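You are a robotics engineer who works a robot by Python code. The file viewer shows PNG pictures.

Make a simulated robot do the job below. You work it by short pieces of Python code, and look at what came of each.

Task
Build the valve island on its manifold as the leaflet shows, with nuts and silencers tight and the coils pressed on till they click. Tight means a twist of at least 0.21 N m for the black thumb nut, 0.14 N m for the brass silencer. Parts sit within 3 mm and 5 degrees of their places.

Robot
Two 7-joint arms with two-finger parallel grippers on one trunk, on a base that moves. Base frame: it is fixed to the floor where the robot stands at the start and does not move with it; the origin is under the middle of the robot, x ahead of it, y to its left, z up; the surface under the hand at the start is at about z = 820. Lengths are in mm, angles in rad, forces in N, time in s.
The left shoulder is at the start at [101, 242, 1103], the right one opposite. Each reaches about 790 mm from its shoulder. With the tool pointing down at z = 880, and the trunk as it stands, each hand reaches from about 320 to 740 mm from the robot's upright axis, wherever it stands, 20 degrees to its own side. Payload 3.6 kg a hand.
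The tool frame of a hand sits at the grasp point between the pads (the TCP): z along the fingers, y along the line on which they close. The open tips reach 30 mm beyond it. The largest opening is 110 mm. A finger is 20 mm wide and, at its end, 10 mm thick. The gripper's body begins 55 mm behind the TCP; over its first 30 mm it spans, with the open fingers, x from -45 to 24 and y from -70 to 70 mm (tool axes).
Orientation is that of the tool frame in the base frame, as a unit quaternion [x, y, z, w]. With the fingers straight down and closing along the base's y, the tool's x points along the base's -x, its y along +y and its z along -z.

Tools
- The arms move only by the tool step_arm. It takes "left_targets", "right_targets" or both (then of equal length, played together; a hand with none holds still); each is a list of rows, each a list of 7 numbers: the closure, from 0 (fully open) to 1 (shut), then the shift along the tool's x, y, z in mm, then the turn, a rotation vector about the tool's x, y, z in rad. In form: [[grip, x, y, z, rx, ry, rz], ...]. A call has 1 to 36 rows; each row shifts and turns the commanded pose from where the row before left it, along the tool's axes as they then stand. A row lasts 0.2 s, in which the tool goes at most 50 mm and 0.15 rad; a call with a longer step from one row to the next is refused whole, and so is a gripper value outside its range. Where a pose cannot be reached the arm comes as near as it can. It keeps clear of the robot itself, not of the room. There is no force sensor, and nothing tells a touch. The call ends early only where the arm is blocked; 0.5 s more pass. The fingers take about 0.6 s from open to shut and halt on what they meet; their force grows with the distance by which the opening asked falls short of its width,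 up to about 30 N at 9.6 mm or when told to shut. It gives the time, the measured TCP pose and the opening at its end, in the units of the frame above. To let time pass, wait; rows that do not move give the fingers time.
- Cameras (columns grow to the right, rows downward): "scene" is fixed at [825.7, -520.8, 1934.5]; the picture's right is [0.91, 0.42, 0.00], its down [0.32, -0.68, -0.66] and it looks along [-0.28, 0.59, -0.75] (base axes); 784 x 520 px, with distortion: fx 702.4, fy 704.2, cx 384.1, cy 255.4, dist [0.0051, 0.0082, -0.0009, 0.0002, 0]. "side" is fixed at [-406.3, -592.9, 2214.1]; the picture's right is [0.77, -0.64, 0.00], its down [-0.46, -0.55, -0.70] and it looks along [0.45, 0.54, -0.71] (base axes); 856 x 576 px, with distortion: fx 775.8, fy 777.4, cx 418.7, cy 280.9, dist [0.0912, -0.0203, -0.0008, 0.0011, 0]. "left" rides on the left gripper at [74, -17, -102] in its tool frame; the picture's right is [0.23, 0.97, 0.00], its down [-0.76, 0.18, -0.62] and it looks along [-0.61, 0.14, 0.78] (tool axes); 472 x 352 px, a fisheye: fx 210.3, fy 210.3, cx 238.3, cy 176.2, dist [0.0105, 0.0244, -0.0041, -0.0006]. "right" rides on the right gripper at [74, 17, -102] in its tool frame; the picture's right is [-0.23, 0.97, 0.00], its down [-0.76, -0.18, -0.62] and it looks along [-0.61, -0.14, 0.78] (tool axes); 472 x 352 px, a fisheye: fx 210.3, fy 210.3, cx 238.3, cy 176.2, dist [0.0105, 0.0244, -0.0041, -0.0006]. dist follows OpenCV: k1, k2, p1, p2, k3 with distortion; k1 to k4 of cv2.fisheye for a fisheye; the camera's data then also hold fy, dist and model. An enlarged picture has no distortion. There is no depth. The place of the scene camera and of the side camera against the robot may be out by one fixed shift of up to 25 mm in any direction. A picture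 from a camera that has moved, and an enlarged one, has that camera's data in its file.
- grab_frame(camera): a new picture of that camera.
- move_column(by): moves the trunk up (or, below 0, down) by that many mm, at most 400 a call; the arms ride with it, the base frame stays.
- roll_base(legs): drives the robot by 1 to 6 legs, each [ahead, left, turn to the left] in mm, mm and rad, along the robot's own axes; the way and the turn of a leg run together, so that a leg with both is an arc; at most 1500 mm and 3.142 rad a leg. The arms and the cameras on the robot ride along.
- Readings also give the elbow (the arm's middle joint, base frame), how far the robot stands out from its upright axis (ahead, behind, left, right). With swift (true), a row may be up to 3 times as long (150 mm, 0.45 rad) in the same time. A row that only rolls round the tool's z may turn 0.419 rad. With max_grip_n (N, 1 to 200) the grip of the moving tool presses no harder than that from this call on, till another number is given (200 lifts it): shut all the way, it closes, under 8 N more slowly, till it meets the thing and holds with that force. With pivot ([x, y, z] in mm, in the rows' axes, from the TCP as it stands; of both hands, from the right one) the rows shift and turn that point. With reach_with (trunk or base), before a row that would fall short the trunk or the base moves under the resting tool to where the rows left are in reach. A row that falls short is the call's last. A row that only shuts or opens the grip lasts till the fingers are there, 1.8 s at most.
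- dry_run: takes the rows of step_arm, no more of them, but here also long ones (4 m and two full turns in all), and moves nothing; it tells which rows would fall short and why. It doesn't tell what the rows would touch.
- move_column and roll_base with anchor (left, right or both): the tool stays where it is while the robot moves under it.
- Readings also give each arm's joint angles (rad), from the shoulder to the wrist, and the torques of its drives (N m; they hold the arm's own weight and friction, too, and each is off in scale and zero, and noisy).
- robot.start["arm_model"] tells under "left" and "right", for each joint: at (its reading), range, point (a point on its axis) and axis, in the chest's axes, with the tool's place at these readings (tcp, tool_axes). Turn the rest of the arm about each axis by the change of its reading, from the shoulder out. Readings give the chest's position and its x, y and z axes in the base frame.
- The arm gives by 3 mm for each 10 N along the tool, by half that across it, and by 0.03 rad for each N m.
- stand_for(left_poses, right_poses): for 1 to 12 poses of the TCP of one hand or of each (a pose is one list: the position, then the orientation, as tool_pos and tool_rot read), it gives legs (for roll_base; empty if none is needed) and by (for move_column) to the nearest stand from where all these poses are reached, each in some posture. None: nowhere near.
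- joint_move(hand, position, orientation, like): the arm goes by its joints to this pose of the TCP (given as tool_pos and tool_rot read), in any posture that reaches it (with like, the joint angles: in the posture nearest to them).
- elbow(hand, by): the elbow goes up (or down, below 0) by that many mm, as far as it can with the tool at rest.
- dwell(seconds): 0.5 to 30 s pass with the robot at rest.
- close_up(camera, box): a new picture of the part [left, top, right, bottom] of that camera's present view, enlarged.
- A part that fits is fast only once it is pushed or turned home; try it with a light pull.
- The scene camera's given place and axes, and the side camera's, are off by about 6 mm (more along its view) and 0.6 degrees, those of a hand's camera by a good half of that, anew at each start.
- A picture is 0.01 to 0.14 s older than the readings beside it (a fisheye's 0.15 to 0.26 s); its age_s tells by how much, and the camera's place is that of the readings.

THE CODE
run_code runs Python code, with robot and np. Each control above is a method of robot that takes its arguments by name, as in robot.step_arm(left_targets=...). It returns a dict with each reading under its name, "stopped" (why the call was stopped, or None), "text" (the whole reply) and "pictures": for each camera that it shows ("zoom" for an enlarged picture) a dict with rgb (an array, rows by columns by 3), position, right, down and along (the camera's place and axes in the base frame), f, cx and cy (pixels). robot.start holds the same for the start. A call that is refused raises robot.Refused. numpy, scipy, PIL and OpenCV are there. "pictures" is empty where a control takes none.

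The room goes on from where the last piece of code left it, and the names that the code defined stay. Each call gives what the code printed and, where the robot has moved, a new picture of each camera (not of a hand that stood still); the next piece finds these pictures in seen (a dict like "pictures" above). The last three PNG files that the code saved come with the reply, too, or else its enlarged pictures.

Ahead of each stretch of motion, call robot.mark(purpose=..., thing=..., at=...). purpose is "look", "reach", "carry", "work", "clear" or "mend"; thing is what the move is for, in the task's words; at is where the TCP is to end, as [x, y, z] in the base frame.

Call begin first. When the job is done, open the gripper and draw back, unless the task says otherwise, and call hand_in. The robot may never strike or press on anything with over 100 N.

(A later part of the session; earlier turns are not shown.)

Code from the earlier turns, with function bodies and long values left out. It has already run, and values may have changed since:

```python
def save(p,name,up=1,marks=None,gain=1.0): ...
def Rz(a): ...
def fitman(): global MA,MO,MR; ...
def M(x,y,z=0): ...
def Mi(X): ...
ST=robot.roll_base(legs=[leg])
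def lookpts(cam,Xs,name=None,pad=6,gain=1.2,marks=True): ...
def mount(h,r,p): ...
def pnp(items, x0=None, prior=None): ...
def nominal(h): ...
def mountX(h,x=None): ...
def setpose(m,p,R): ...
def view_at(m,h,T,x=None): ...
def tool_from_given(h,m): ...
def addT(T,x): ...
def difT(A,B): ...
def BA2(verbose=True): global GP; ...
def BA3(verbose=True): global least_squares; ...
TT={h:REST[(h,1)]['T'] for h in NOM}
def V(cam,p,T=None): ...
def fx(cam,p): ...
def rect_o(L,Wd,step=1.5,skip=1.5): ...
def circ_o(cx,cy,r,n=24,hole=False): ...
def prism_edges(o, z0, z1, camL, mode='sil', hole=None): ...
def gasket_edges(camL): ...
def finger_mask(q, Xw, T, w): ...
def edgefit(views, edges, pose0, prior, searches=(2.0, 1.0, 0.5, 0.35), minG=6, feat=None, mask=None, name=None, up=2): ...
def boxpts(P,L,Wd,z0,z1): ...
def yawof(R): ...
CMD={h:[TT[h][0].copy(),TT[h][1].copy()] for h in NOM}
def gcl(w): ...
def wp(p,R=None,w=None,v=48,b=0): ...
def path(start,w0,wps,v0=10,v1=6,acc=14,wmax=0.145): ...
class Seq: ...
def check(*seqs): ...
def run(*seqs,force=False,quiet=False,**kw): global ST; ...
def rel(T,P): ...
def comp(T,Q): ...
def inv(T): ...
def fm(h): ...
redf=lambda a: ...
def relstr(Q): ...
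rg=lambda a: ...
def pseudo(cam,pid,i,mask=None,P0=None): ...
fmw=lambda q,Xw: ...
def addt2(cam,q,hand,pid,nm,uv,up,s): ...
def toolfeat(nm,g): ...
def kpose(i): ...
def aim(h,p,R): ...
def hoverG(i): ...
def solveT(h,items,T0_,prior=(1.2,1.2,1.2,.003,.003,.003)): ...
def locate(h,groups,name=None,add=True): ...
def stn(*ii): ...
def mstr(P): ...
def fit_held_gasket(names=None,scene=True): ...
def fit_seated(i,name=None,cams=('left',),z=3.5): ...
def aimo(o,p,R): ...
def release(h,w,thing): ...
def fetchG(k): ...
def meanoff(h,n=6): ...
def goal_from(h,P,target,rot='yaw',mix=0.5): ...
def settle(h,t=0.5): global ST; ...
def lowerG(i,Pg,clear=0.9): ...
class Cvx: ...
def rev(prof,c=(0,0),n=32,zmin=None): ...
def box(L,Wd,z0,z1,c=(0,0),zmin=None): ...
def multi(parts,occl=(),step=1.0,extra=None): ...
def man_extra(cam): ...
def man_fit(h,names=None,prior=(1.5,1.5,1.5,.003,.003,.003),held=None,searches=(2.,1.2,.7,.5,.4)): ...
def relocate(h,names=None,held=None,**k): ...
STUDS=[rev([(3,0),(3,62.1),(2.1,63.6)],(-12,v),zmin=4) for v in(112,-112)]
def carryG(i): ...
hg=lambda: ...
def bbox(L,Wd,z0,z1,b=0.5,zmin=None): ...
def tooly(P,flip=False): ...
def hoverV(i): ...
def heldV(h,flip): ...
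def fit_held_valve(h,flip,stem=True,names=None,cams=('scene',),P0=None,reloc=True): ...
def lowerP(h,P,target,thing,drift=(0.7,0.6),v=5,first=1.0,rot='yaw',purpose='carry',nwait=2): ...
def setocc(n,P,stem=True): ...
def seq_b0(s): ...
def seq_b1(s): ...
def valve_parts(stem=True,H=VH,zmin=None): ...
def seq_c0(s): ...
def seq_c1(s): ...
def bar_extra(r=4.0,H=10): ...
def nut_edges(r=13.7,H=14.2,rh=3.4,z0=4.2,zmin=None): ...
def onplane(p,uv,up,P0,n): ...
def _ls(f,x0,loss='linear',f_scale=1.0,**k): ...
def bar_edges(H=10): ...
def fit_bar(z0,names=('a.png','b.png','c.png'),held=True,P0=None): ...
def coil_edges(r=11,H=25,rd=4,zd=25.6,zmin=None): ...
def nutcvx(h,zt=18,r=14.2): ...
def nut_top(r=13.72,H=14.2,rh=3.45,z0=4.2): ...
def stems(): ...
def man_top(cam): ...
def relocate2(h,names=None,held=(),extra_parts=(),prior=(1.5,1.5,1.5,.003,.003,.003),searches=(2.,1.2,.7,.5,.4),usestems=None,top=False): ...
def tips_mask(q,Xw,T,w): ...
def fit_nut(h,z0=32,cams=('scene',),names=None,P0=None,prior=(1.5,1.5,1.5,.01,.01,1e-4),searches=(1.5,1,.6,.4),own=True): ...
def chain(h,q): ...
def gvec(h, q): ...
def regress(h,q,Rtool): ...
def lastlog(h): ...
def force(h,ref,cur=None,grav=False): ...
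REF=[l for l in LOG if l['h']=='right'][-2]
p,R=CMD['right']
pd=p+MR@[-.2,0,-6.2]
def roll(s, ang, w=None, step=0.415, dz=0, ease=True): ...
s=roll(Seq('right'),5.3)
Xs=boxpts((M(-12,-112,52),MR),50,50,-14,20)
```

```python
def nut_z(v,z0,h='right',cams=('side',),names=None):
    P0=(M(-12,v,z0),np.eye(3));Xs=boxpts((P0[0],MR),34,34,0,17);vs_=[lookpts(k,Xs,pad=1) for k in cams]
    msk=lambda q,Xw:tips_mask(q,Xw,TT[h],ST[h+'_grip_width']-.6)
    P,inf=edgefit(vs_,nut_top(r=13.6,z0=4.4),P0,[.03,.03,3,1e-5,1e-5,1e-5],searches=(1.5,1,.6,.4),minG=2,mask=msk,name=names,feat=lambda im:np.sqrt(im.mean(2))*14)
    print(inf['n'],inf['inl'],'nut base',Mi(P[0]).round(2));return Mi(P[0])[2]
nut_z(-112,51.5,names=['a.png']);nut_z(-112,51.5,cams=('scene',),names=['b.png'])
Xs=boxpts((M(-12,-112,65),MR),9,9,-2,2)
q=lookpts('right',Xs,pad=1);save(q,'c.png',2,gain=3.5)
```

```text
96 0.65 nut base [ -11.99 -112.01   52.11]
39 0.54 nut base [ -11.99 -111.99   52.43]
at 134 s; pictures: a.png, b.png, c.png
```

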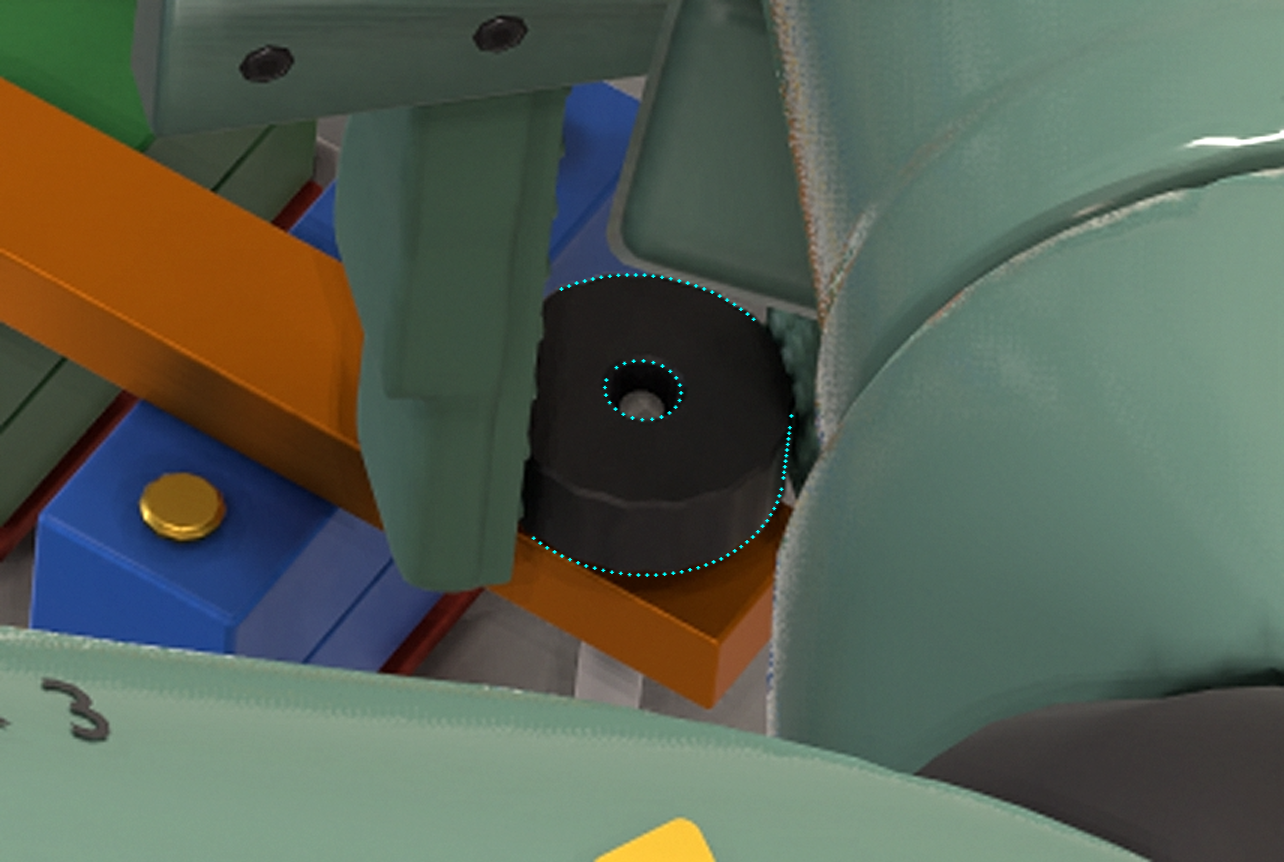

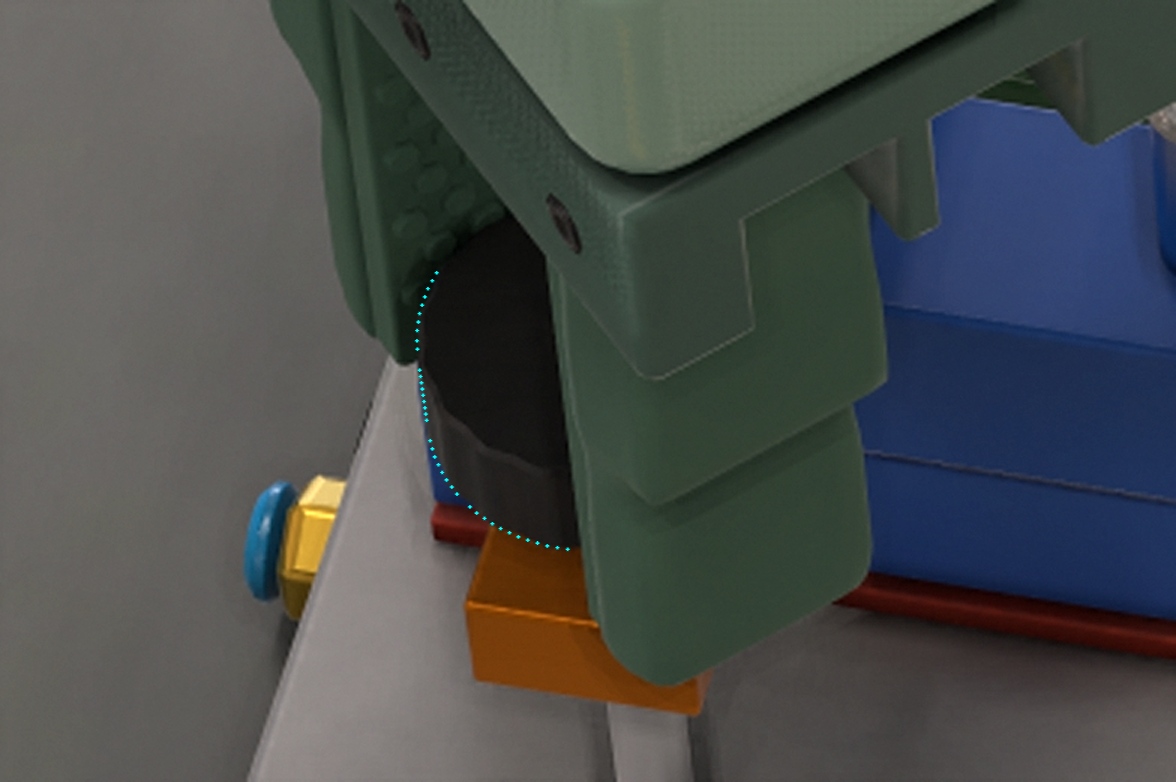

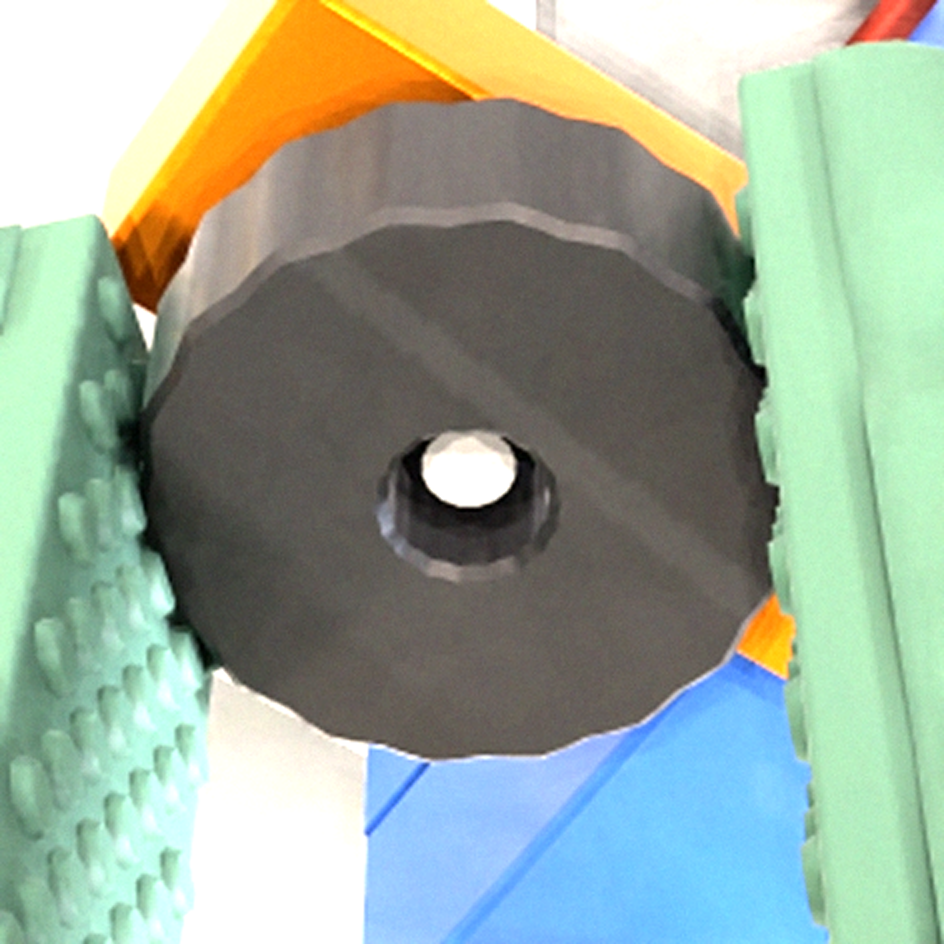

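```python
def stroke(h,back,fwd,wopen=37,wshut=0,shift=None):
    s=Seq(h).grip(wopen)
    if shift is not None:
        s.p=s.p+shift;s.R=s.R@Rz(-.14);s.L.append((s.w,s.p.copy(),s.R.copy()));roll(s,-(back-.14),ease=False)
    else: roll(s,-back)
    s.grip(wshut);roll(s,fwd);return s
for a in(5.9,5.7,5.5):
    s=stroke('right',a,a,shift=np.array([0,0,.8]));n,txt=check(s);print(a,n,txt)
    if txt.startswith('every'): break
robot.mark(purpose='work',thing='black thumb nut',at=list(map(float,s.p)))
run(s);print(ST["right joints allow a turn about the tool's z of"])
nut_z(-112,51.3,names=['a.png']);nut_z(-112,51.3,cams=('scene',),names=['b.png'])
```

```text
5.9 32 every row is in reach
right 32 rows t 141.6 uvz [ -11.6 -112.   933.6] read-cmd [ 0.4 -0.3 -1. ] [-0.16  0.04 -0.41] given-cmd [-2.7 -0.4  0.2] w 26.9
   q [ 1.17  0.16 -1.59  1.54 -2.57  1.76  2.54] tq [15.02 -1.47  8.16  1.68 -0.46 -0.12  0.  ] elb [-236. -283. 1169.]
[0.698, -5.934]
99 0.54 nut base [ -11.96 -112.07   51.45]
39 0.46 nut base [ -12.01 -112.     51.49]
at 142 s; pictures: scene, right, side, a.png, b.png
```

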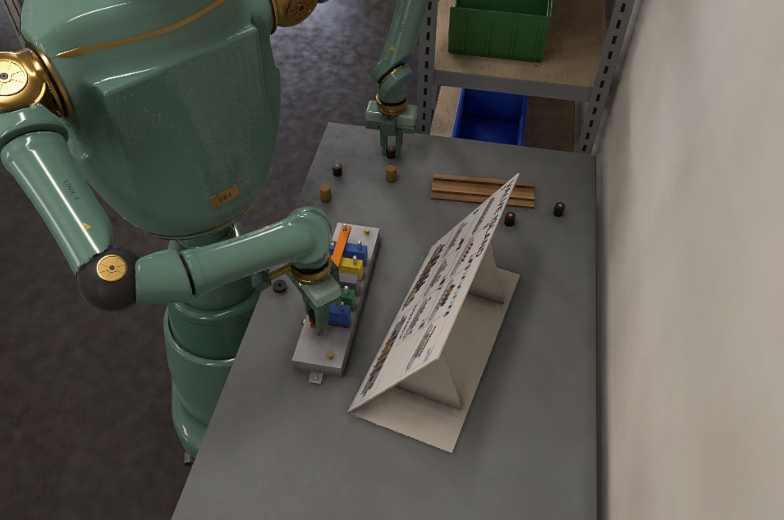

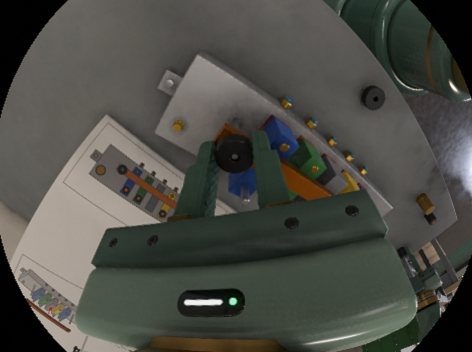

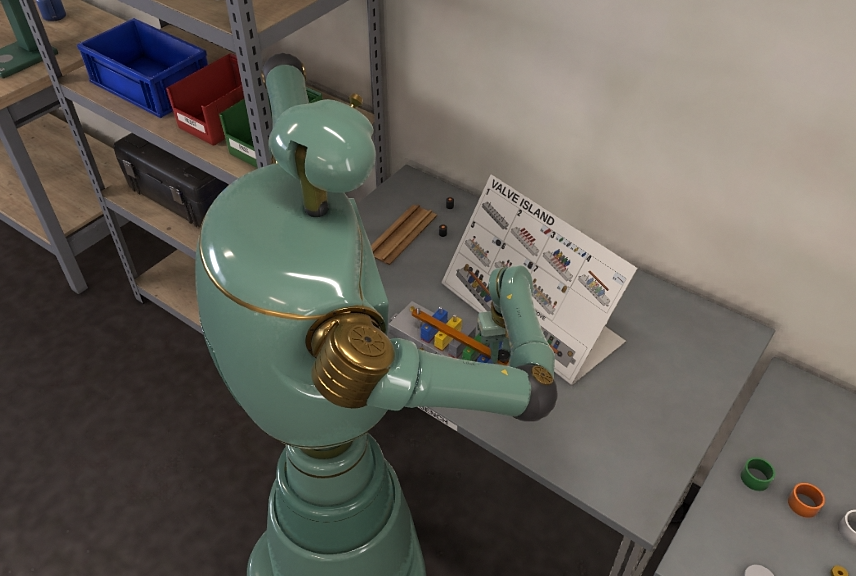

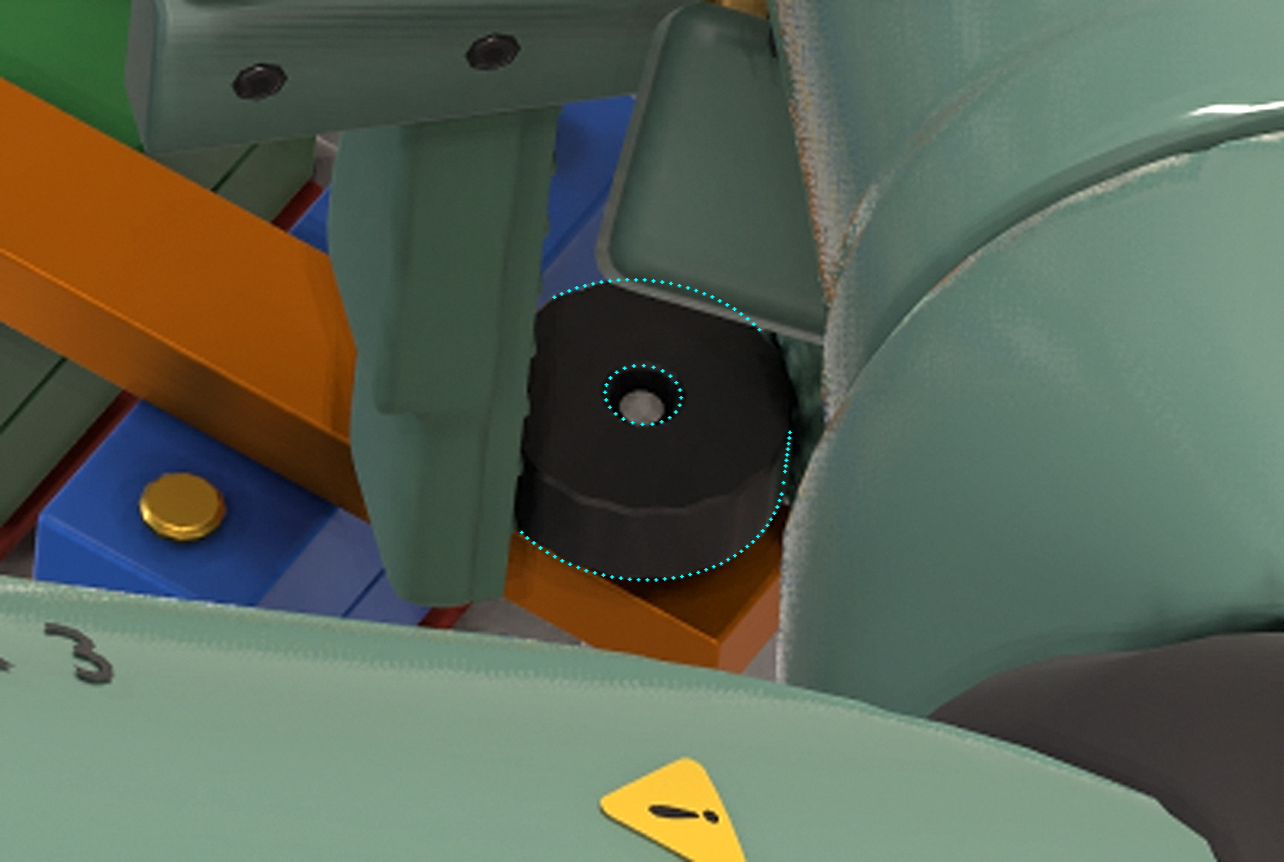

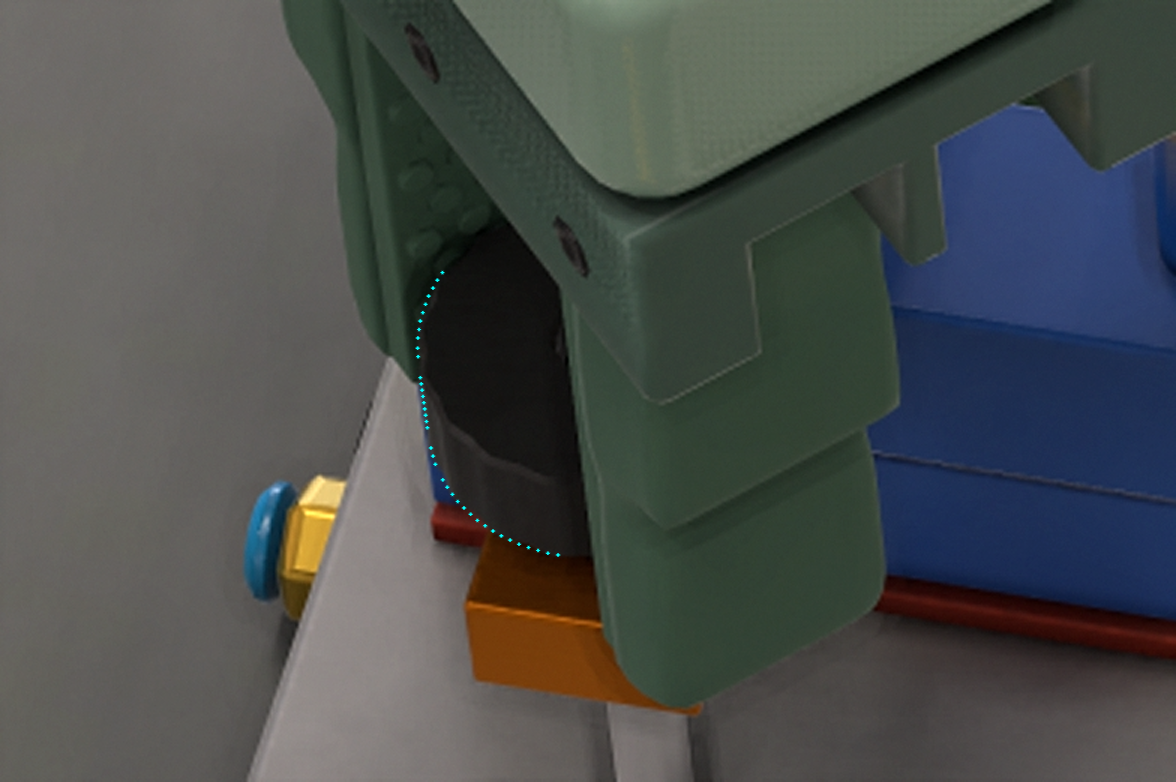

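```python
for a in(6.3,6.1,5.9):
    s=stroke('right',a,a,wshut=21);n,txt=check(s);print(a,n,txt)
    if txt.startswith('every') and n<=36: break
robot.mark(purpose='work',thing='black thumb nut',at=list(map(float,s.p)))
run(s);print(ST["right joints allow a turn about the tool's z of"])
nut_z(-112,50.4,names=['a.png']);nut_z(-112,50.4,cams=('scene',))
```

```text
6.3 34 right hand would fall short: row 16, 17, 18, 19 (row 16: joint 7 at its end (1 is at the shoulder); short by 0.0 mm and 0.087 rad; another posture of the arm reaches the last pose; with reach_with the robot looks for a place from which the rows are in reach)
6.1 34 right hand would fall short: row 17, 18 (row 17: joint 7 at its end (1 is at the shoulder); short by 2.0 mm and 0.14 rad; another posture of the arm reaches the last pose; with reach_with the robot looks for a place from which the rows are in reach)
5.9 32 every row is in reach
right 32 rows t 149.0 uvz [ -11.6 -112.   933.6] read-cmd [ 0.3 -0.5 -1.2] [ 0.14  0.21 -0.16] given-cmd [-0.6 -0.5 -0.8] w 26.0
   q [ 1.18  0.17 -1.6   1.54 -2.56  1.75  2.54] tq [15.77 -0.27  8.03  1.4  -0.84 -0.05  0.04] elb [-240. -282. 1168.]
[0.698, -5.934]
94 0.53 nut base [ -11.98 -112.04   50.49]
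37 0.54 nut base [ -12.04 -112.02   50.62]
at 149 s; pictures: scene, side, a.png
```

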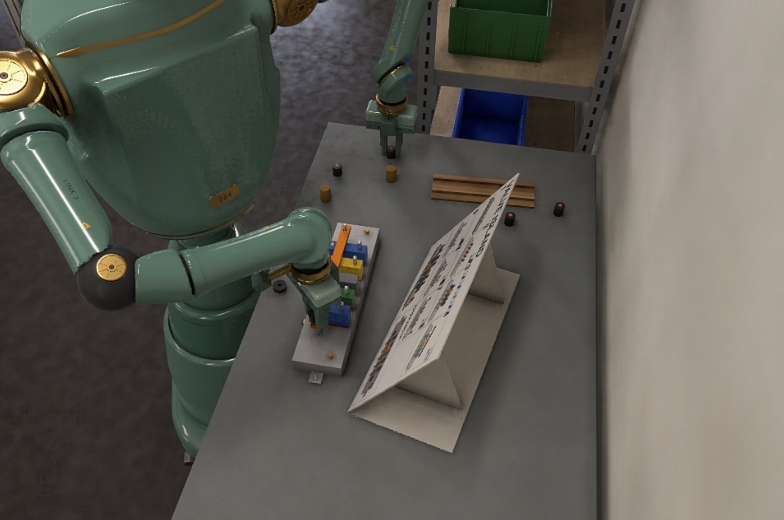

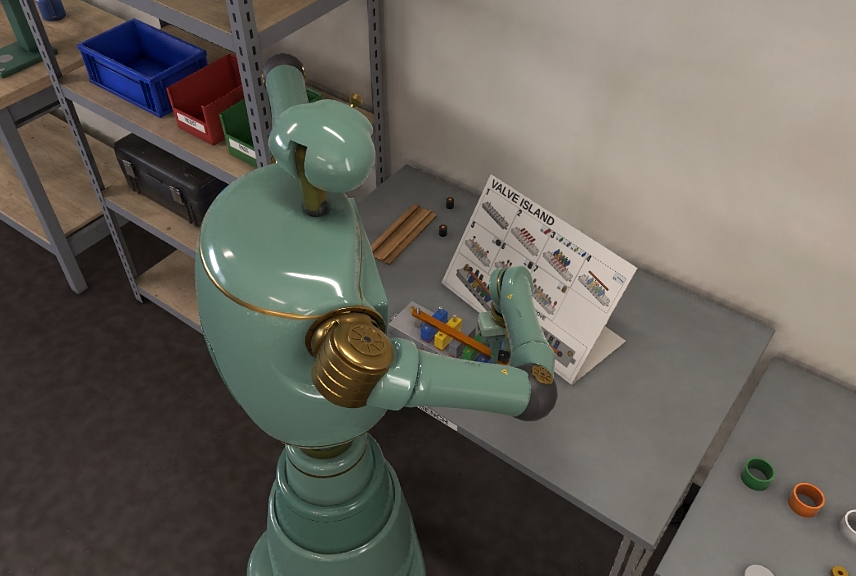

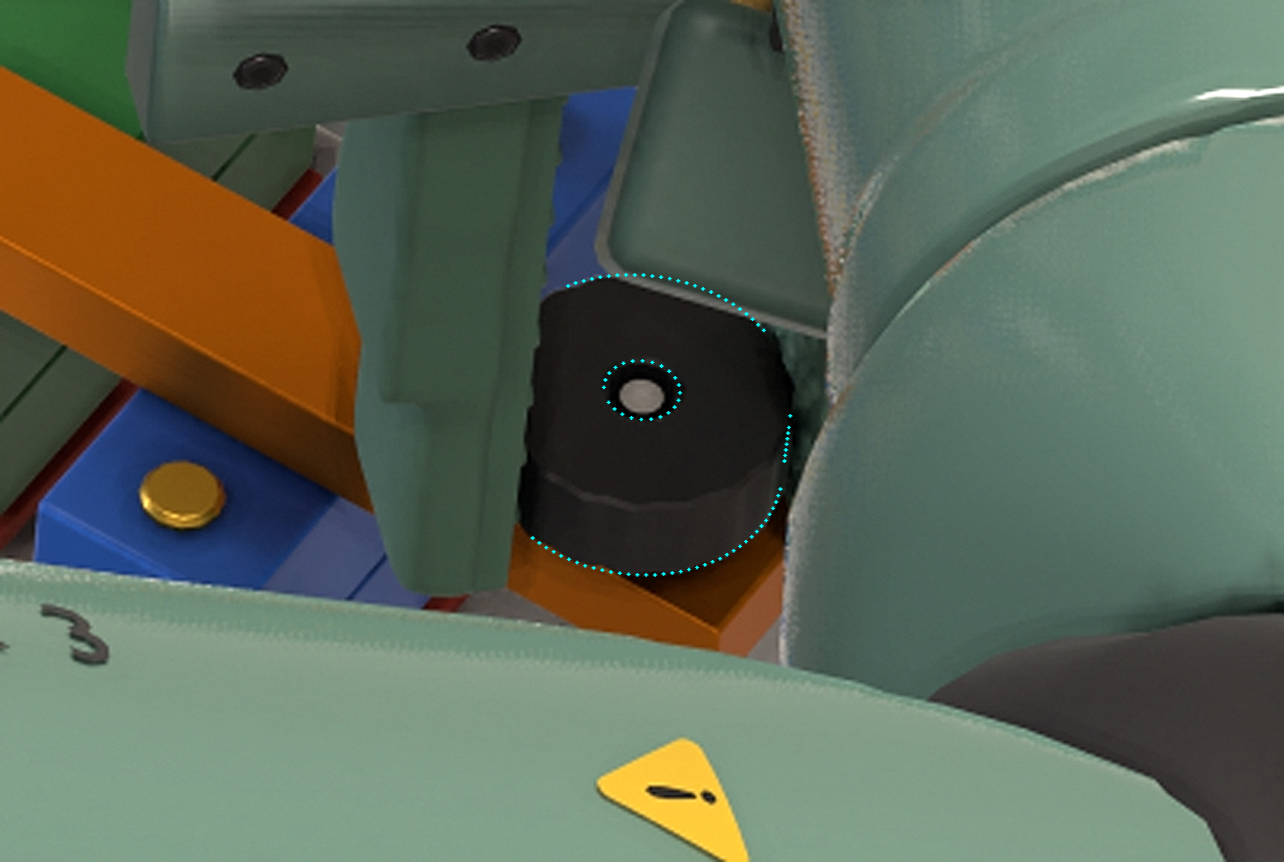

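```python
s=stroke('right',5.9,5.9,wshut=21)
robot.mark(purpose='work',thing='black thumb nut',at=list(map(float,s.p)))
run(s)
nut_z(-112,49.6,names=['a.png']);nut_z(-112,49.6,cams=('scene',))
```

```text
right 32 rows t 156.9 uvz [ -11.6 -112.   933.6] read-cmd [-1.  -0.3 -0.9] [0.1  0.06 0.  ] given-cmd [-0.1 -0.4 -0.8] w 27.0
   q [ 1.2   0.17 -1.62  1.55 -2.53  1.74  2.56] tq [14.05  0.15  6.76  0.7  -0.49  0.28 -0.02] elb [-238. -290. 1169.]
99 0.51 nut base [ -11.98 -112.04   49.41]
39 0.49 nut base [ -12.03 -112.01   49.65]
at 157 s; pictures: scene, side, a.png
```

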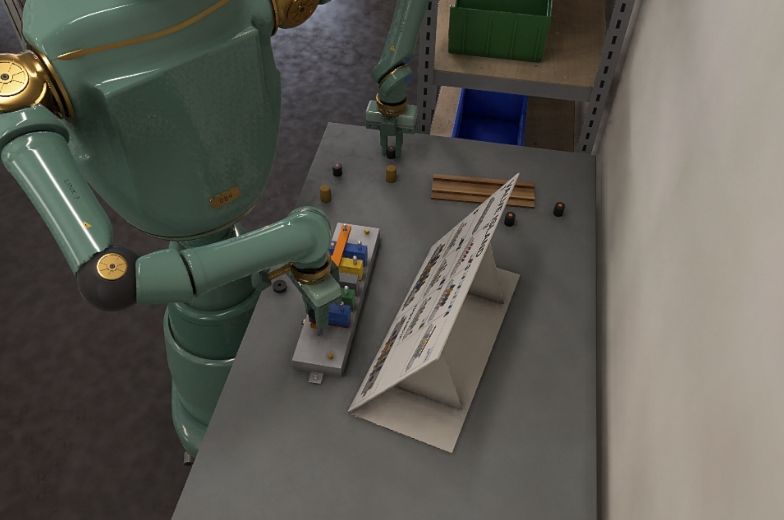

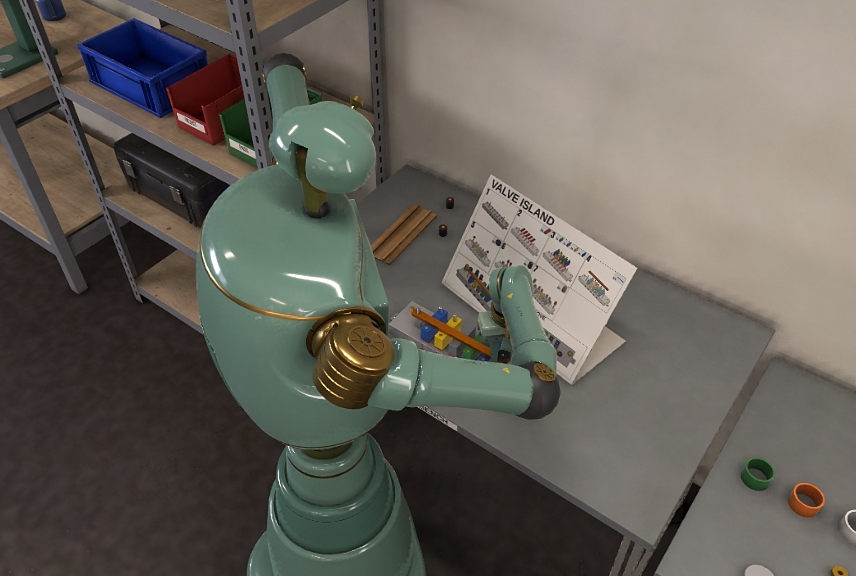

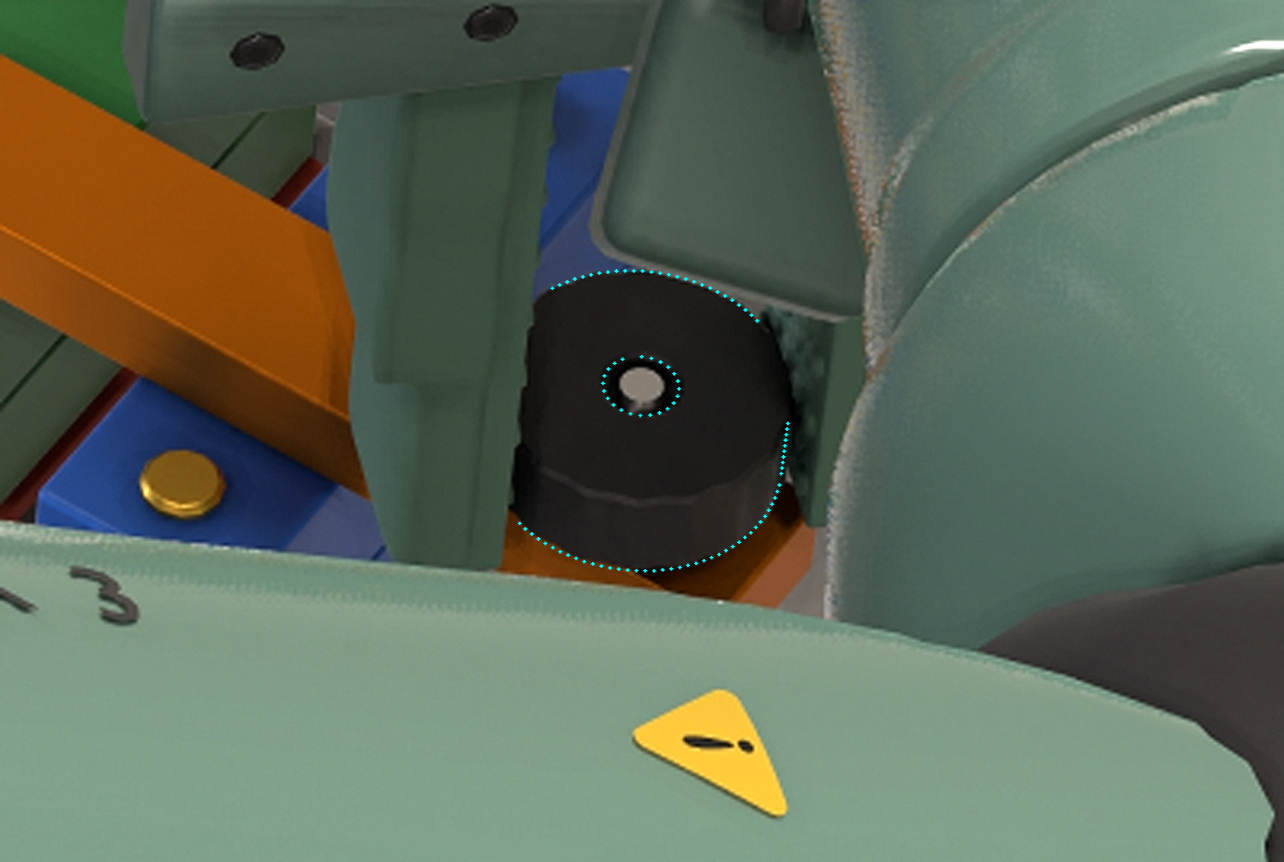

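```python
robot.mark(purpose='work',thing='black thumb nut',at=list(map(float,CMD['right'][0])))
run(stroke('right',5.9,2.0,wshut=21),quiet=True);done=2.0
def rep(h): 
    l=lastlog(h);print('tq7',round(l['tq'][6],3),'roll lag',np.degrees(difT(l['read'],l['cmd'])[5]).round(2),'w',ST[h+'_grip_width'],'q7',round(l['q'][6],2),'t',ST['time']);return l['tq'][6]
t7=rep('right')
while abs(t7)<.15 and done<5.85:
    a=min(1.3,5.9-done);run(roll(Seq('right'),a),quiet=True);done+=a;print(round(done,2),end=' ');t7=rep('right')
nut_z(-112,48.7,names=['a.png']);nut_z(-112,48.7,cams=('scene',))
```

```text
tq7 -0.04 roll lag 0.29 w 26.4 q7 -1.03 t 162.8
3.3 tq7 0.06 roll lag -0.17 w 26.4 q7 0.21 t 164.0
4.6 tq7 0.01 roll lag -0.12 w 26.4 q7 1.42 t 165.2
5.9 tq7 0.04 roll lag 0.16 w 26.4 q7 2.57 t 166.3
82 0.57 nut base [ -11.99 -112.01   48.43]
38 0.63 nut base [ -12.1  -112.04   47.38]
at 166 s; pictures: scene, side, a.png
```

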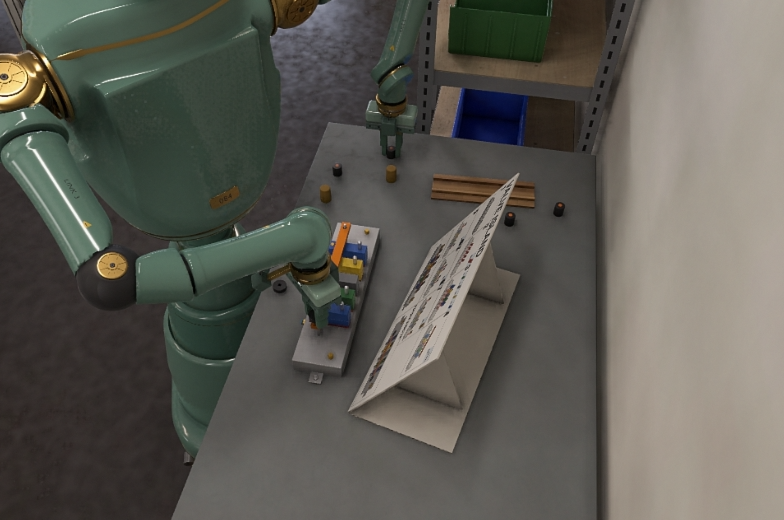

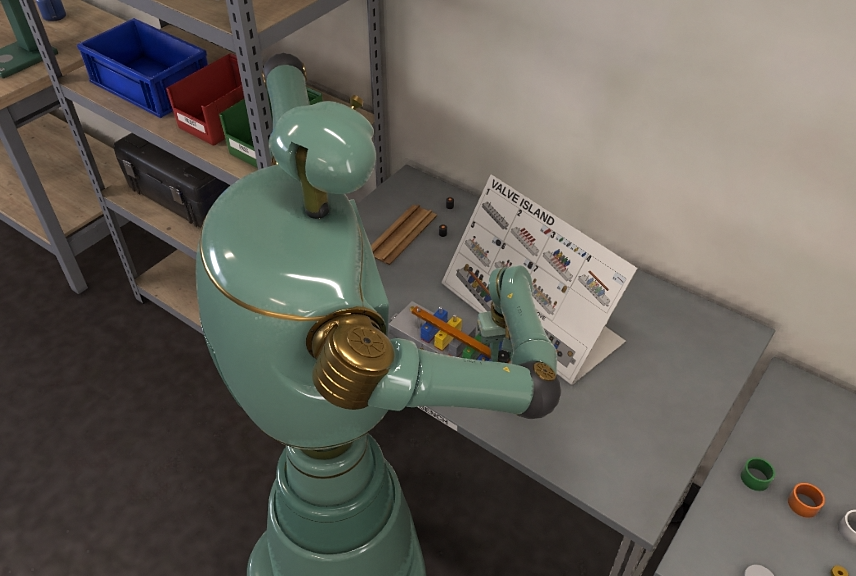

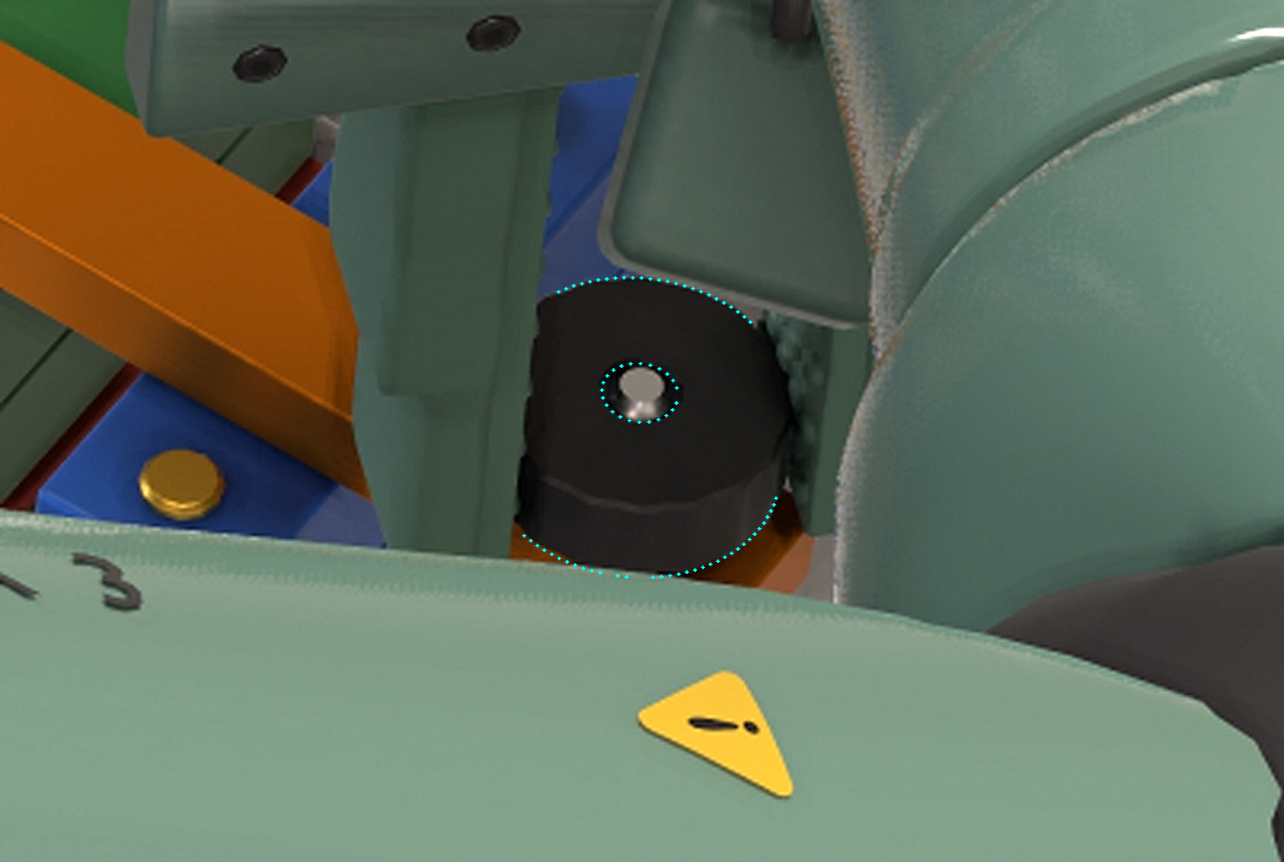

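```python
def bar_far(v=100,z0=38.4,cams=('side','scene'),names=None,P0=None):
    P0=(M(-11.6,-.6,z0),MR@Rz(np.pi/2)) if P0 is None else P0
    Xs=boxpts((M(-12,v*.85,z0),MR),26,90,-4,26);vs_=[lookpts(k,Xs,pad=3) for k in cams]
    msk=lambda q,Xw:np.any([o.hides(Mi(q['position']),Mi(Xw),.4) for o in STUDS],0)|(Mi(Xw)[:,1]*np.sign(v)<35)
    P,inf=edgefit(vs_,bar_edges(),P0,[1,1,5,.01,.05,.01],searches=(5,3,2,1.2,.7,.5),minG=3,mask=msk,name=names)
    print(inf['n'],inf['inl'],'holes',Mi(P[0]+P[1]@[112,0,0]).round(2),Mi(P[0]+P[1]@[-112,0,0]).round(2));return P
Pf=bar_far(names=['a.png','b.png'],z0=41.5)
```

```text
434 0.93 holes [-12.21 111.41  46.  ] [ -10.99 -112.4    36.9 ]
at 166 s; pictures: a.png, b.png
```

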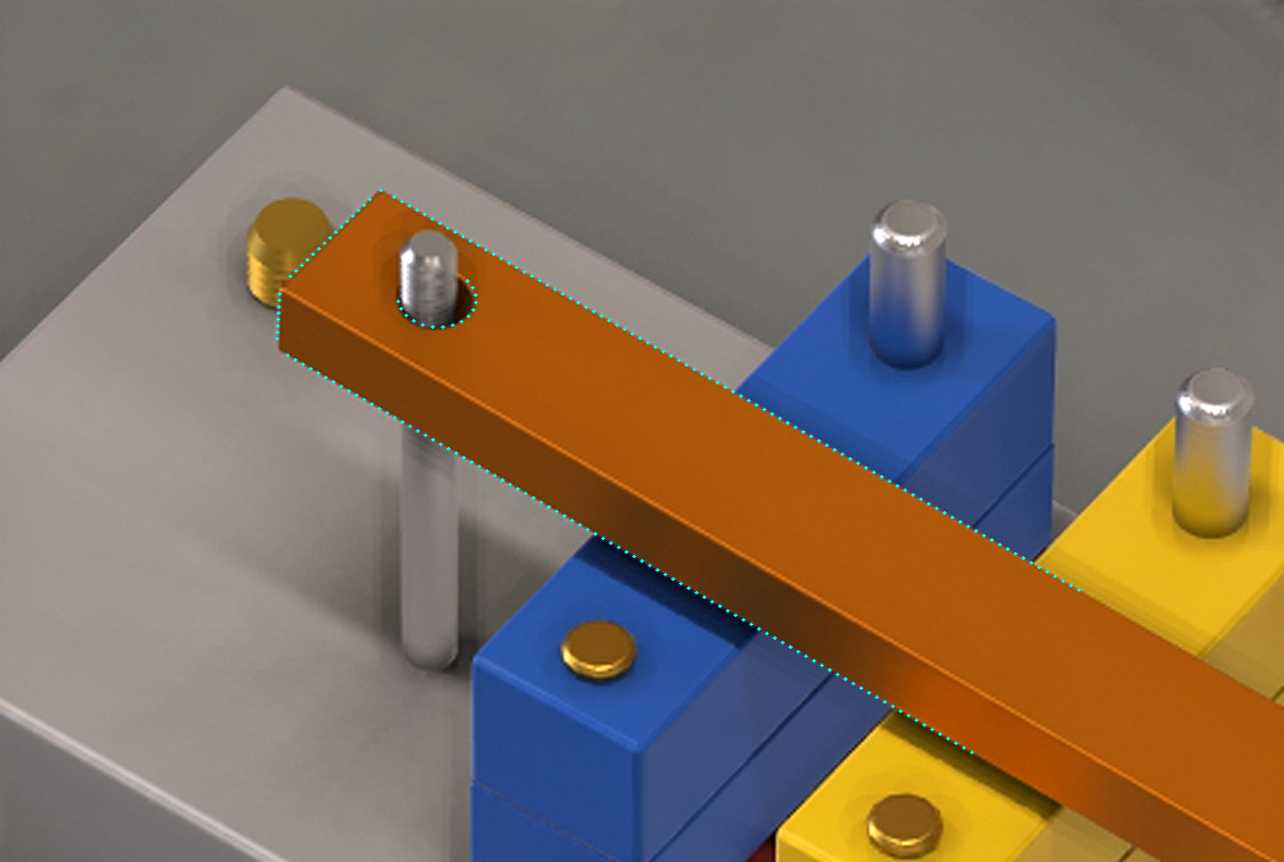

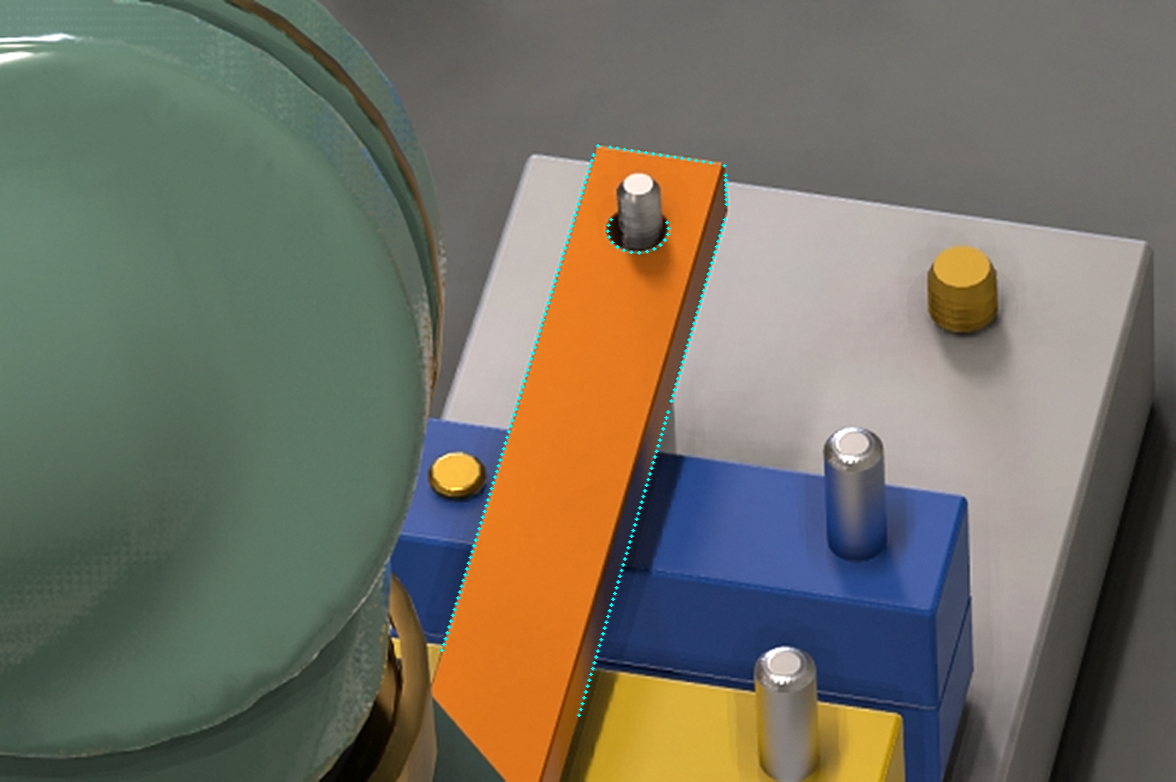

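```python
robot.mark(purpose='mend',thing='black thumb nut',at=list(map(float,CMD['right'][0])))
run(roll(Seq('right'),-3.5))
Pf=bar_far(names=['a.png','b.png'],z0=39)
```

```text
right 10 rows t 168.8 uvz [ -11.6 -112.   933.6] read-cmd [-0.8 -0.8 -1.1] [0.09 0.07 0.15] given-cmd [-1.4 -1.7 -1. ] w 26.5
   q [ 1.57  0.06 -2.09  1.55 -1.96  1.23 -0.64] tq [15.3   0.25  7.31 -1.43 -0.4  -0.01 -0.04] elb [-198. -280. 1268.]
326 0.73 holes [-11.45 111.18  40.62] [ -18.04 -112.64   46.85]
at 169 s; pictures: scene, right, side, a.png, b.png
```

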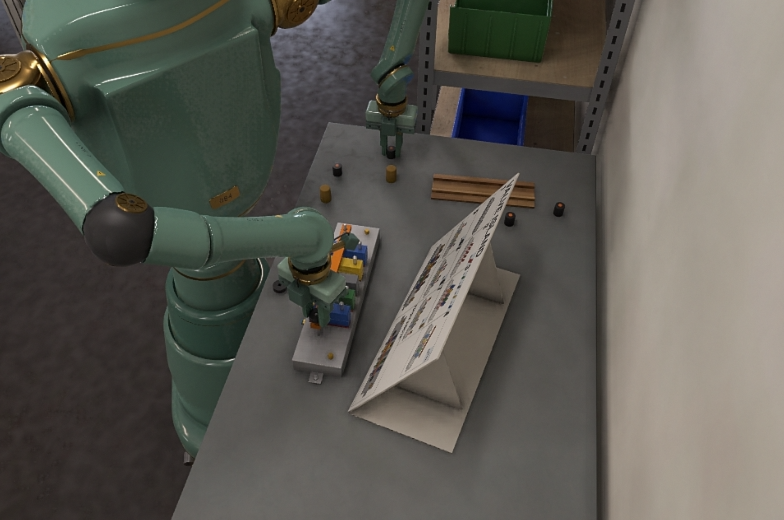

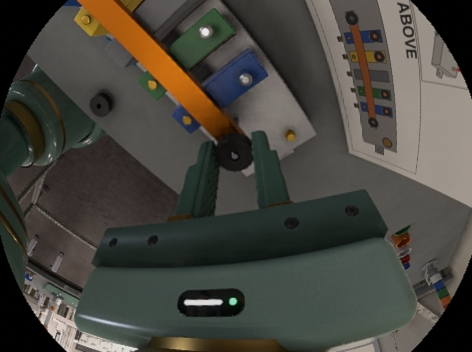

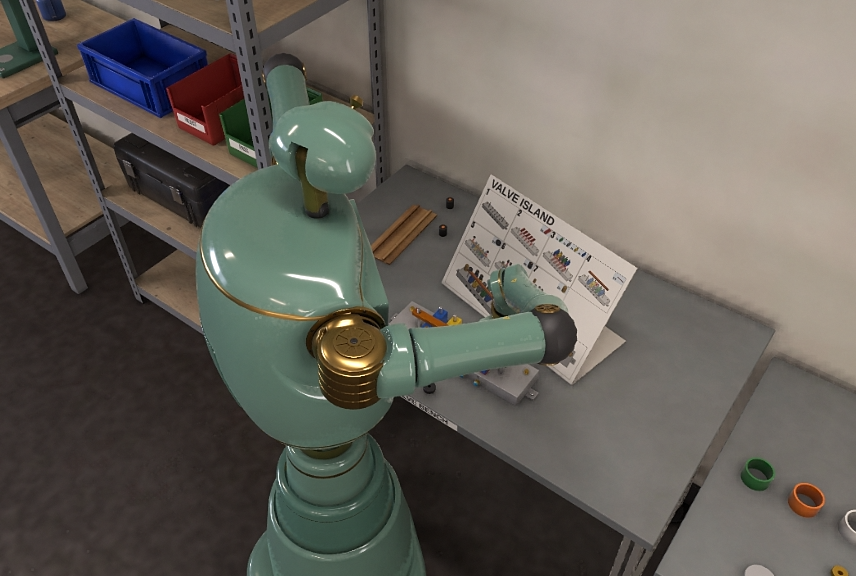

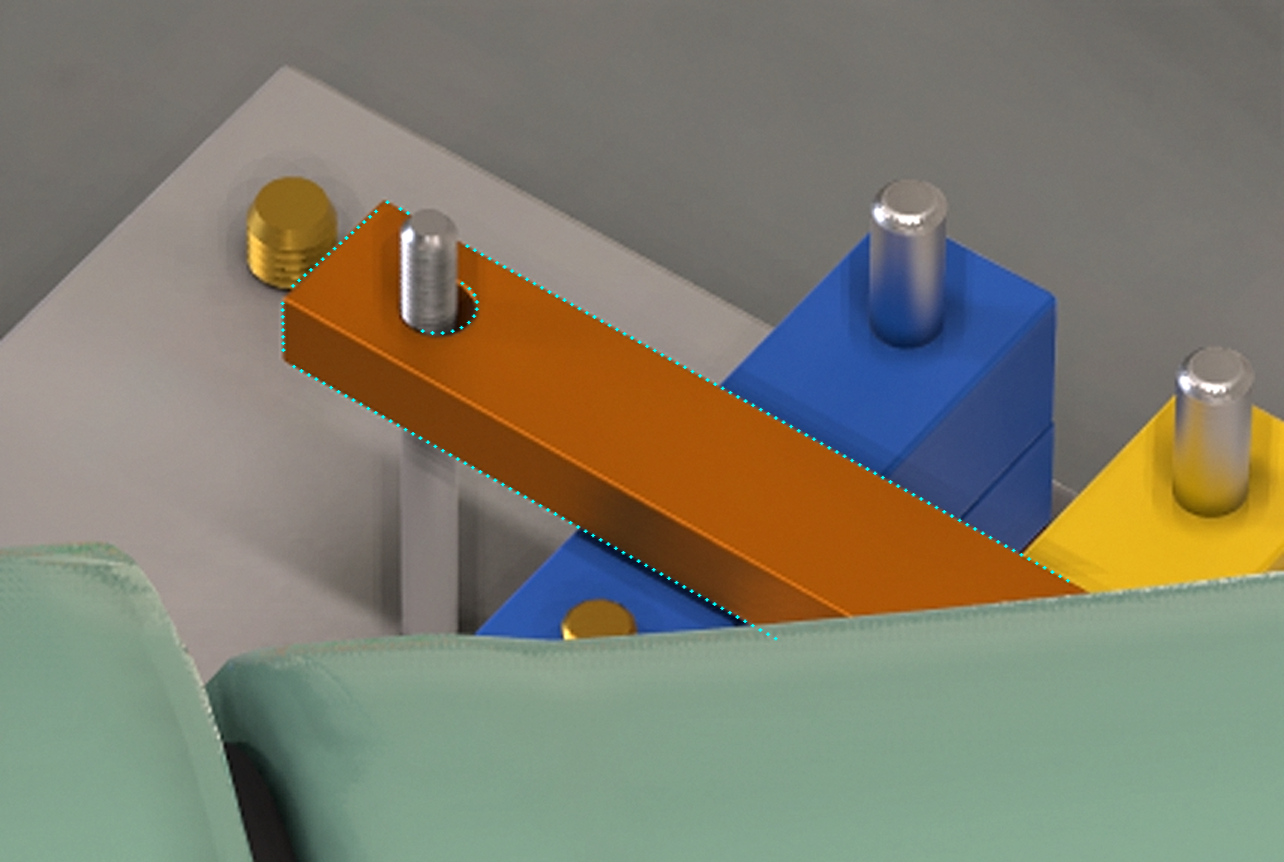

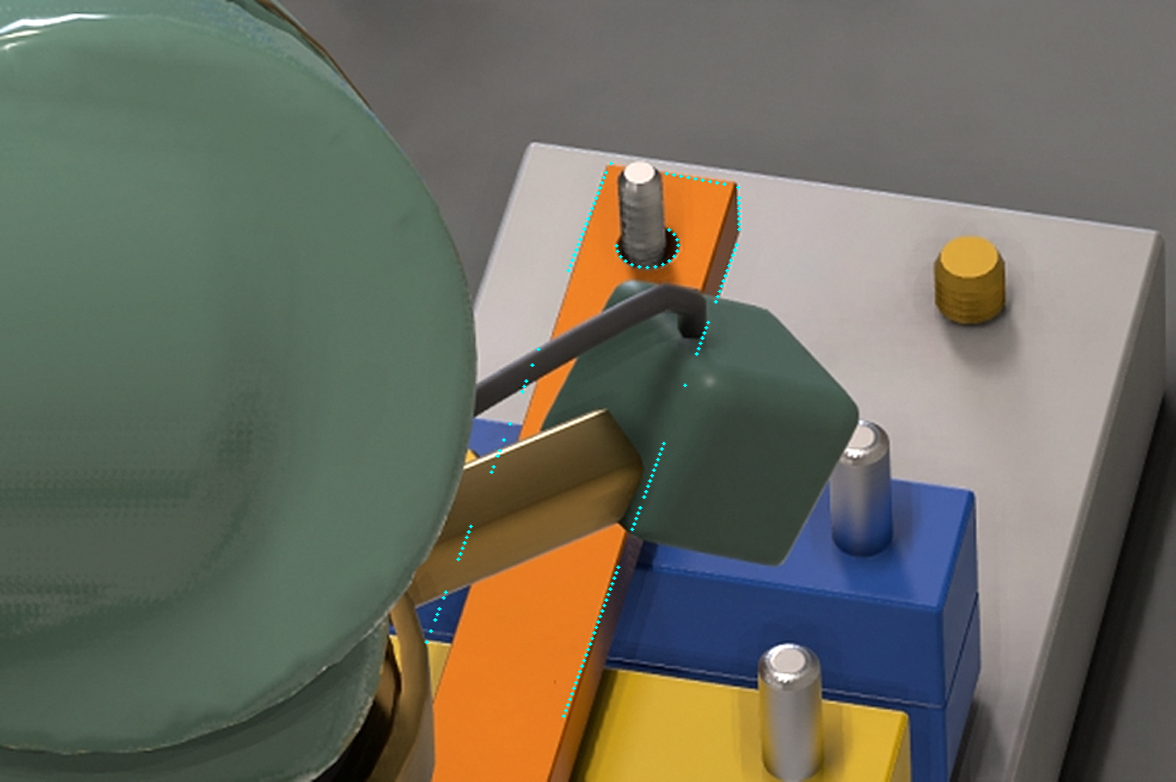

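```python
robot.mark(purpose='mend',thing='black thumb nut',at=list(map(float,CMD['right'][0])))
run(roll(Seq('right'),-1.25))
Pf=bar_far(names=['a.png','b.png'],z0=38.5)
print(yawof(CMD['right'][1]))
```

```text
right 4 rows t 170.2 uvz [ -11.6 -112.   933.6] read-cmd [-0.9 -0.7 -0.9] [0.06 0.22 0.27] given-cmd [-2.3 -1.9 -1.2] w 26.4
   q [ 1.65  0.01 -2.19  1.55 -1.83  1.11 -1.86] tq [14.93  0.95  7.22 -1.21 -0.29 -0.25  0.05] elb [-189. -268. 1288.]
327 0.94 holes [-11.25 111.52  38.8 ] [ -11.52 -112.48   37.98]
151.4873212678048
at 170 s; pictures: scene, right, side, a.png, b.png
```

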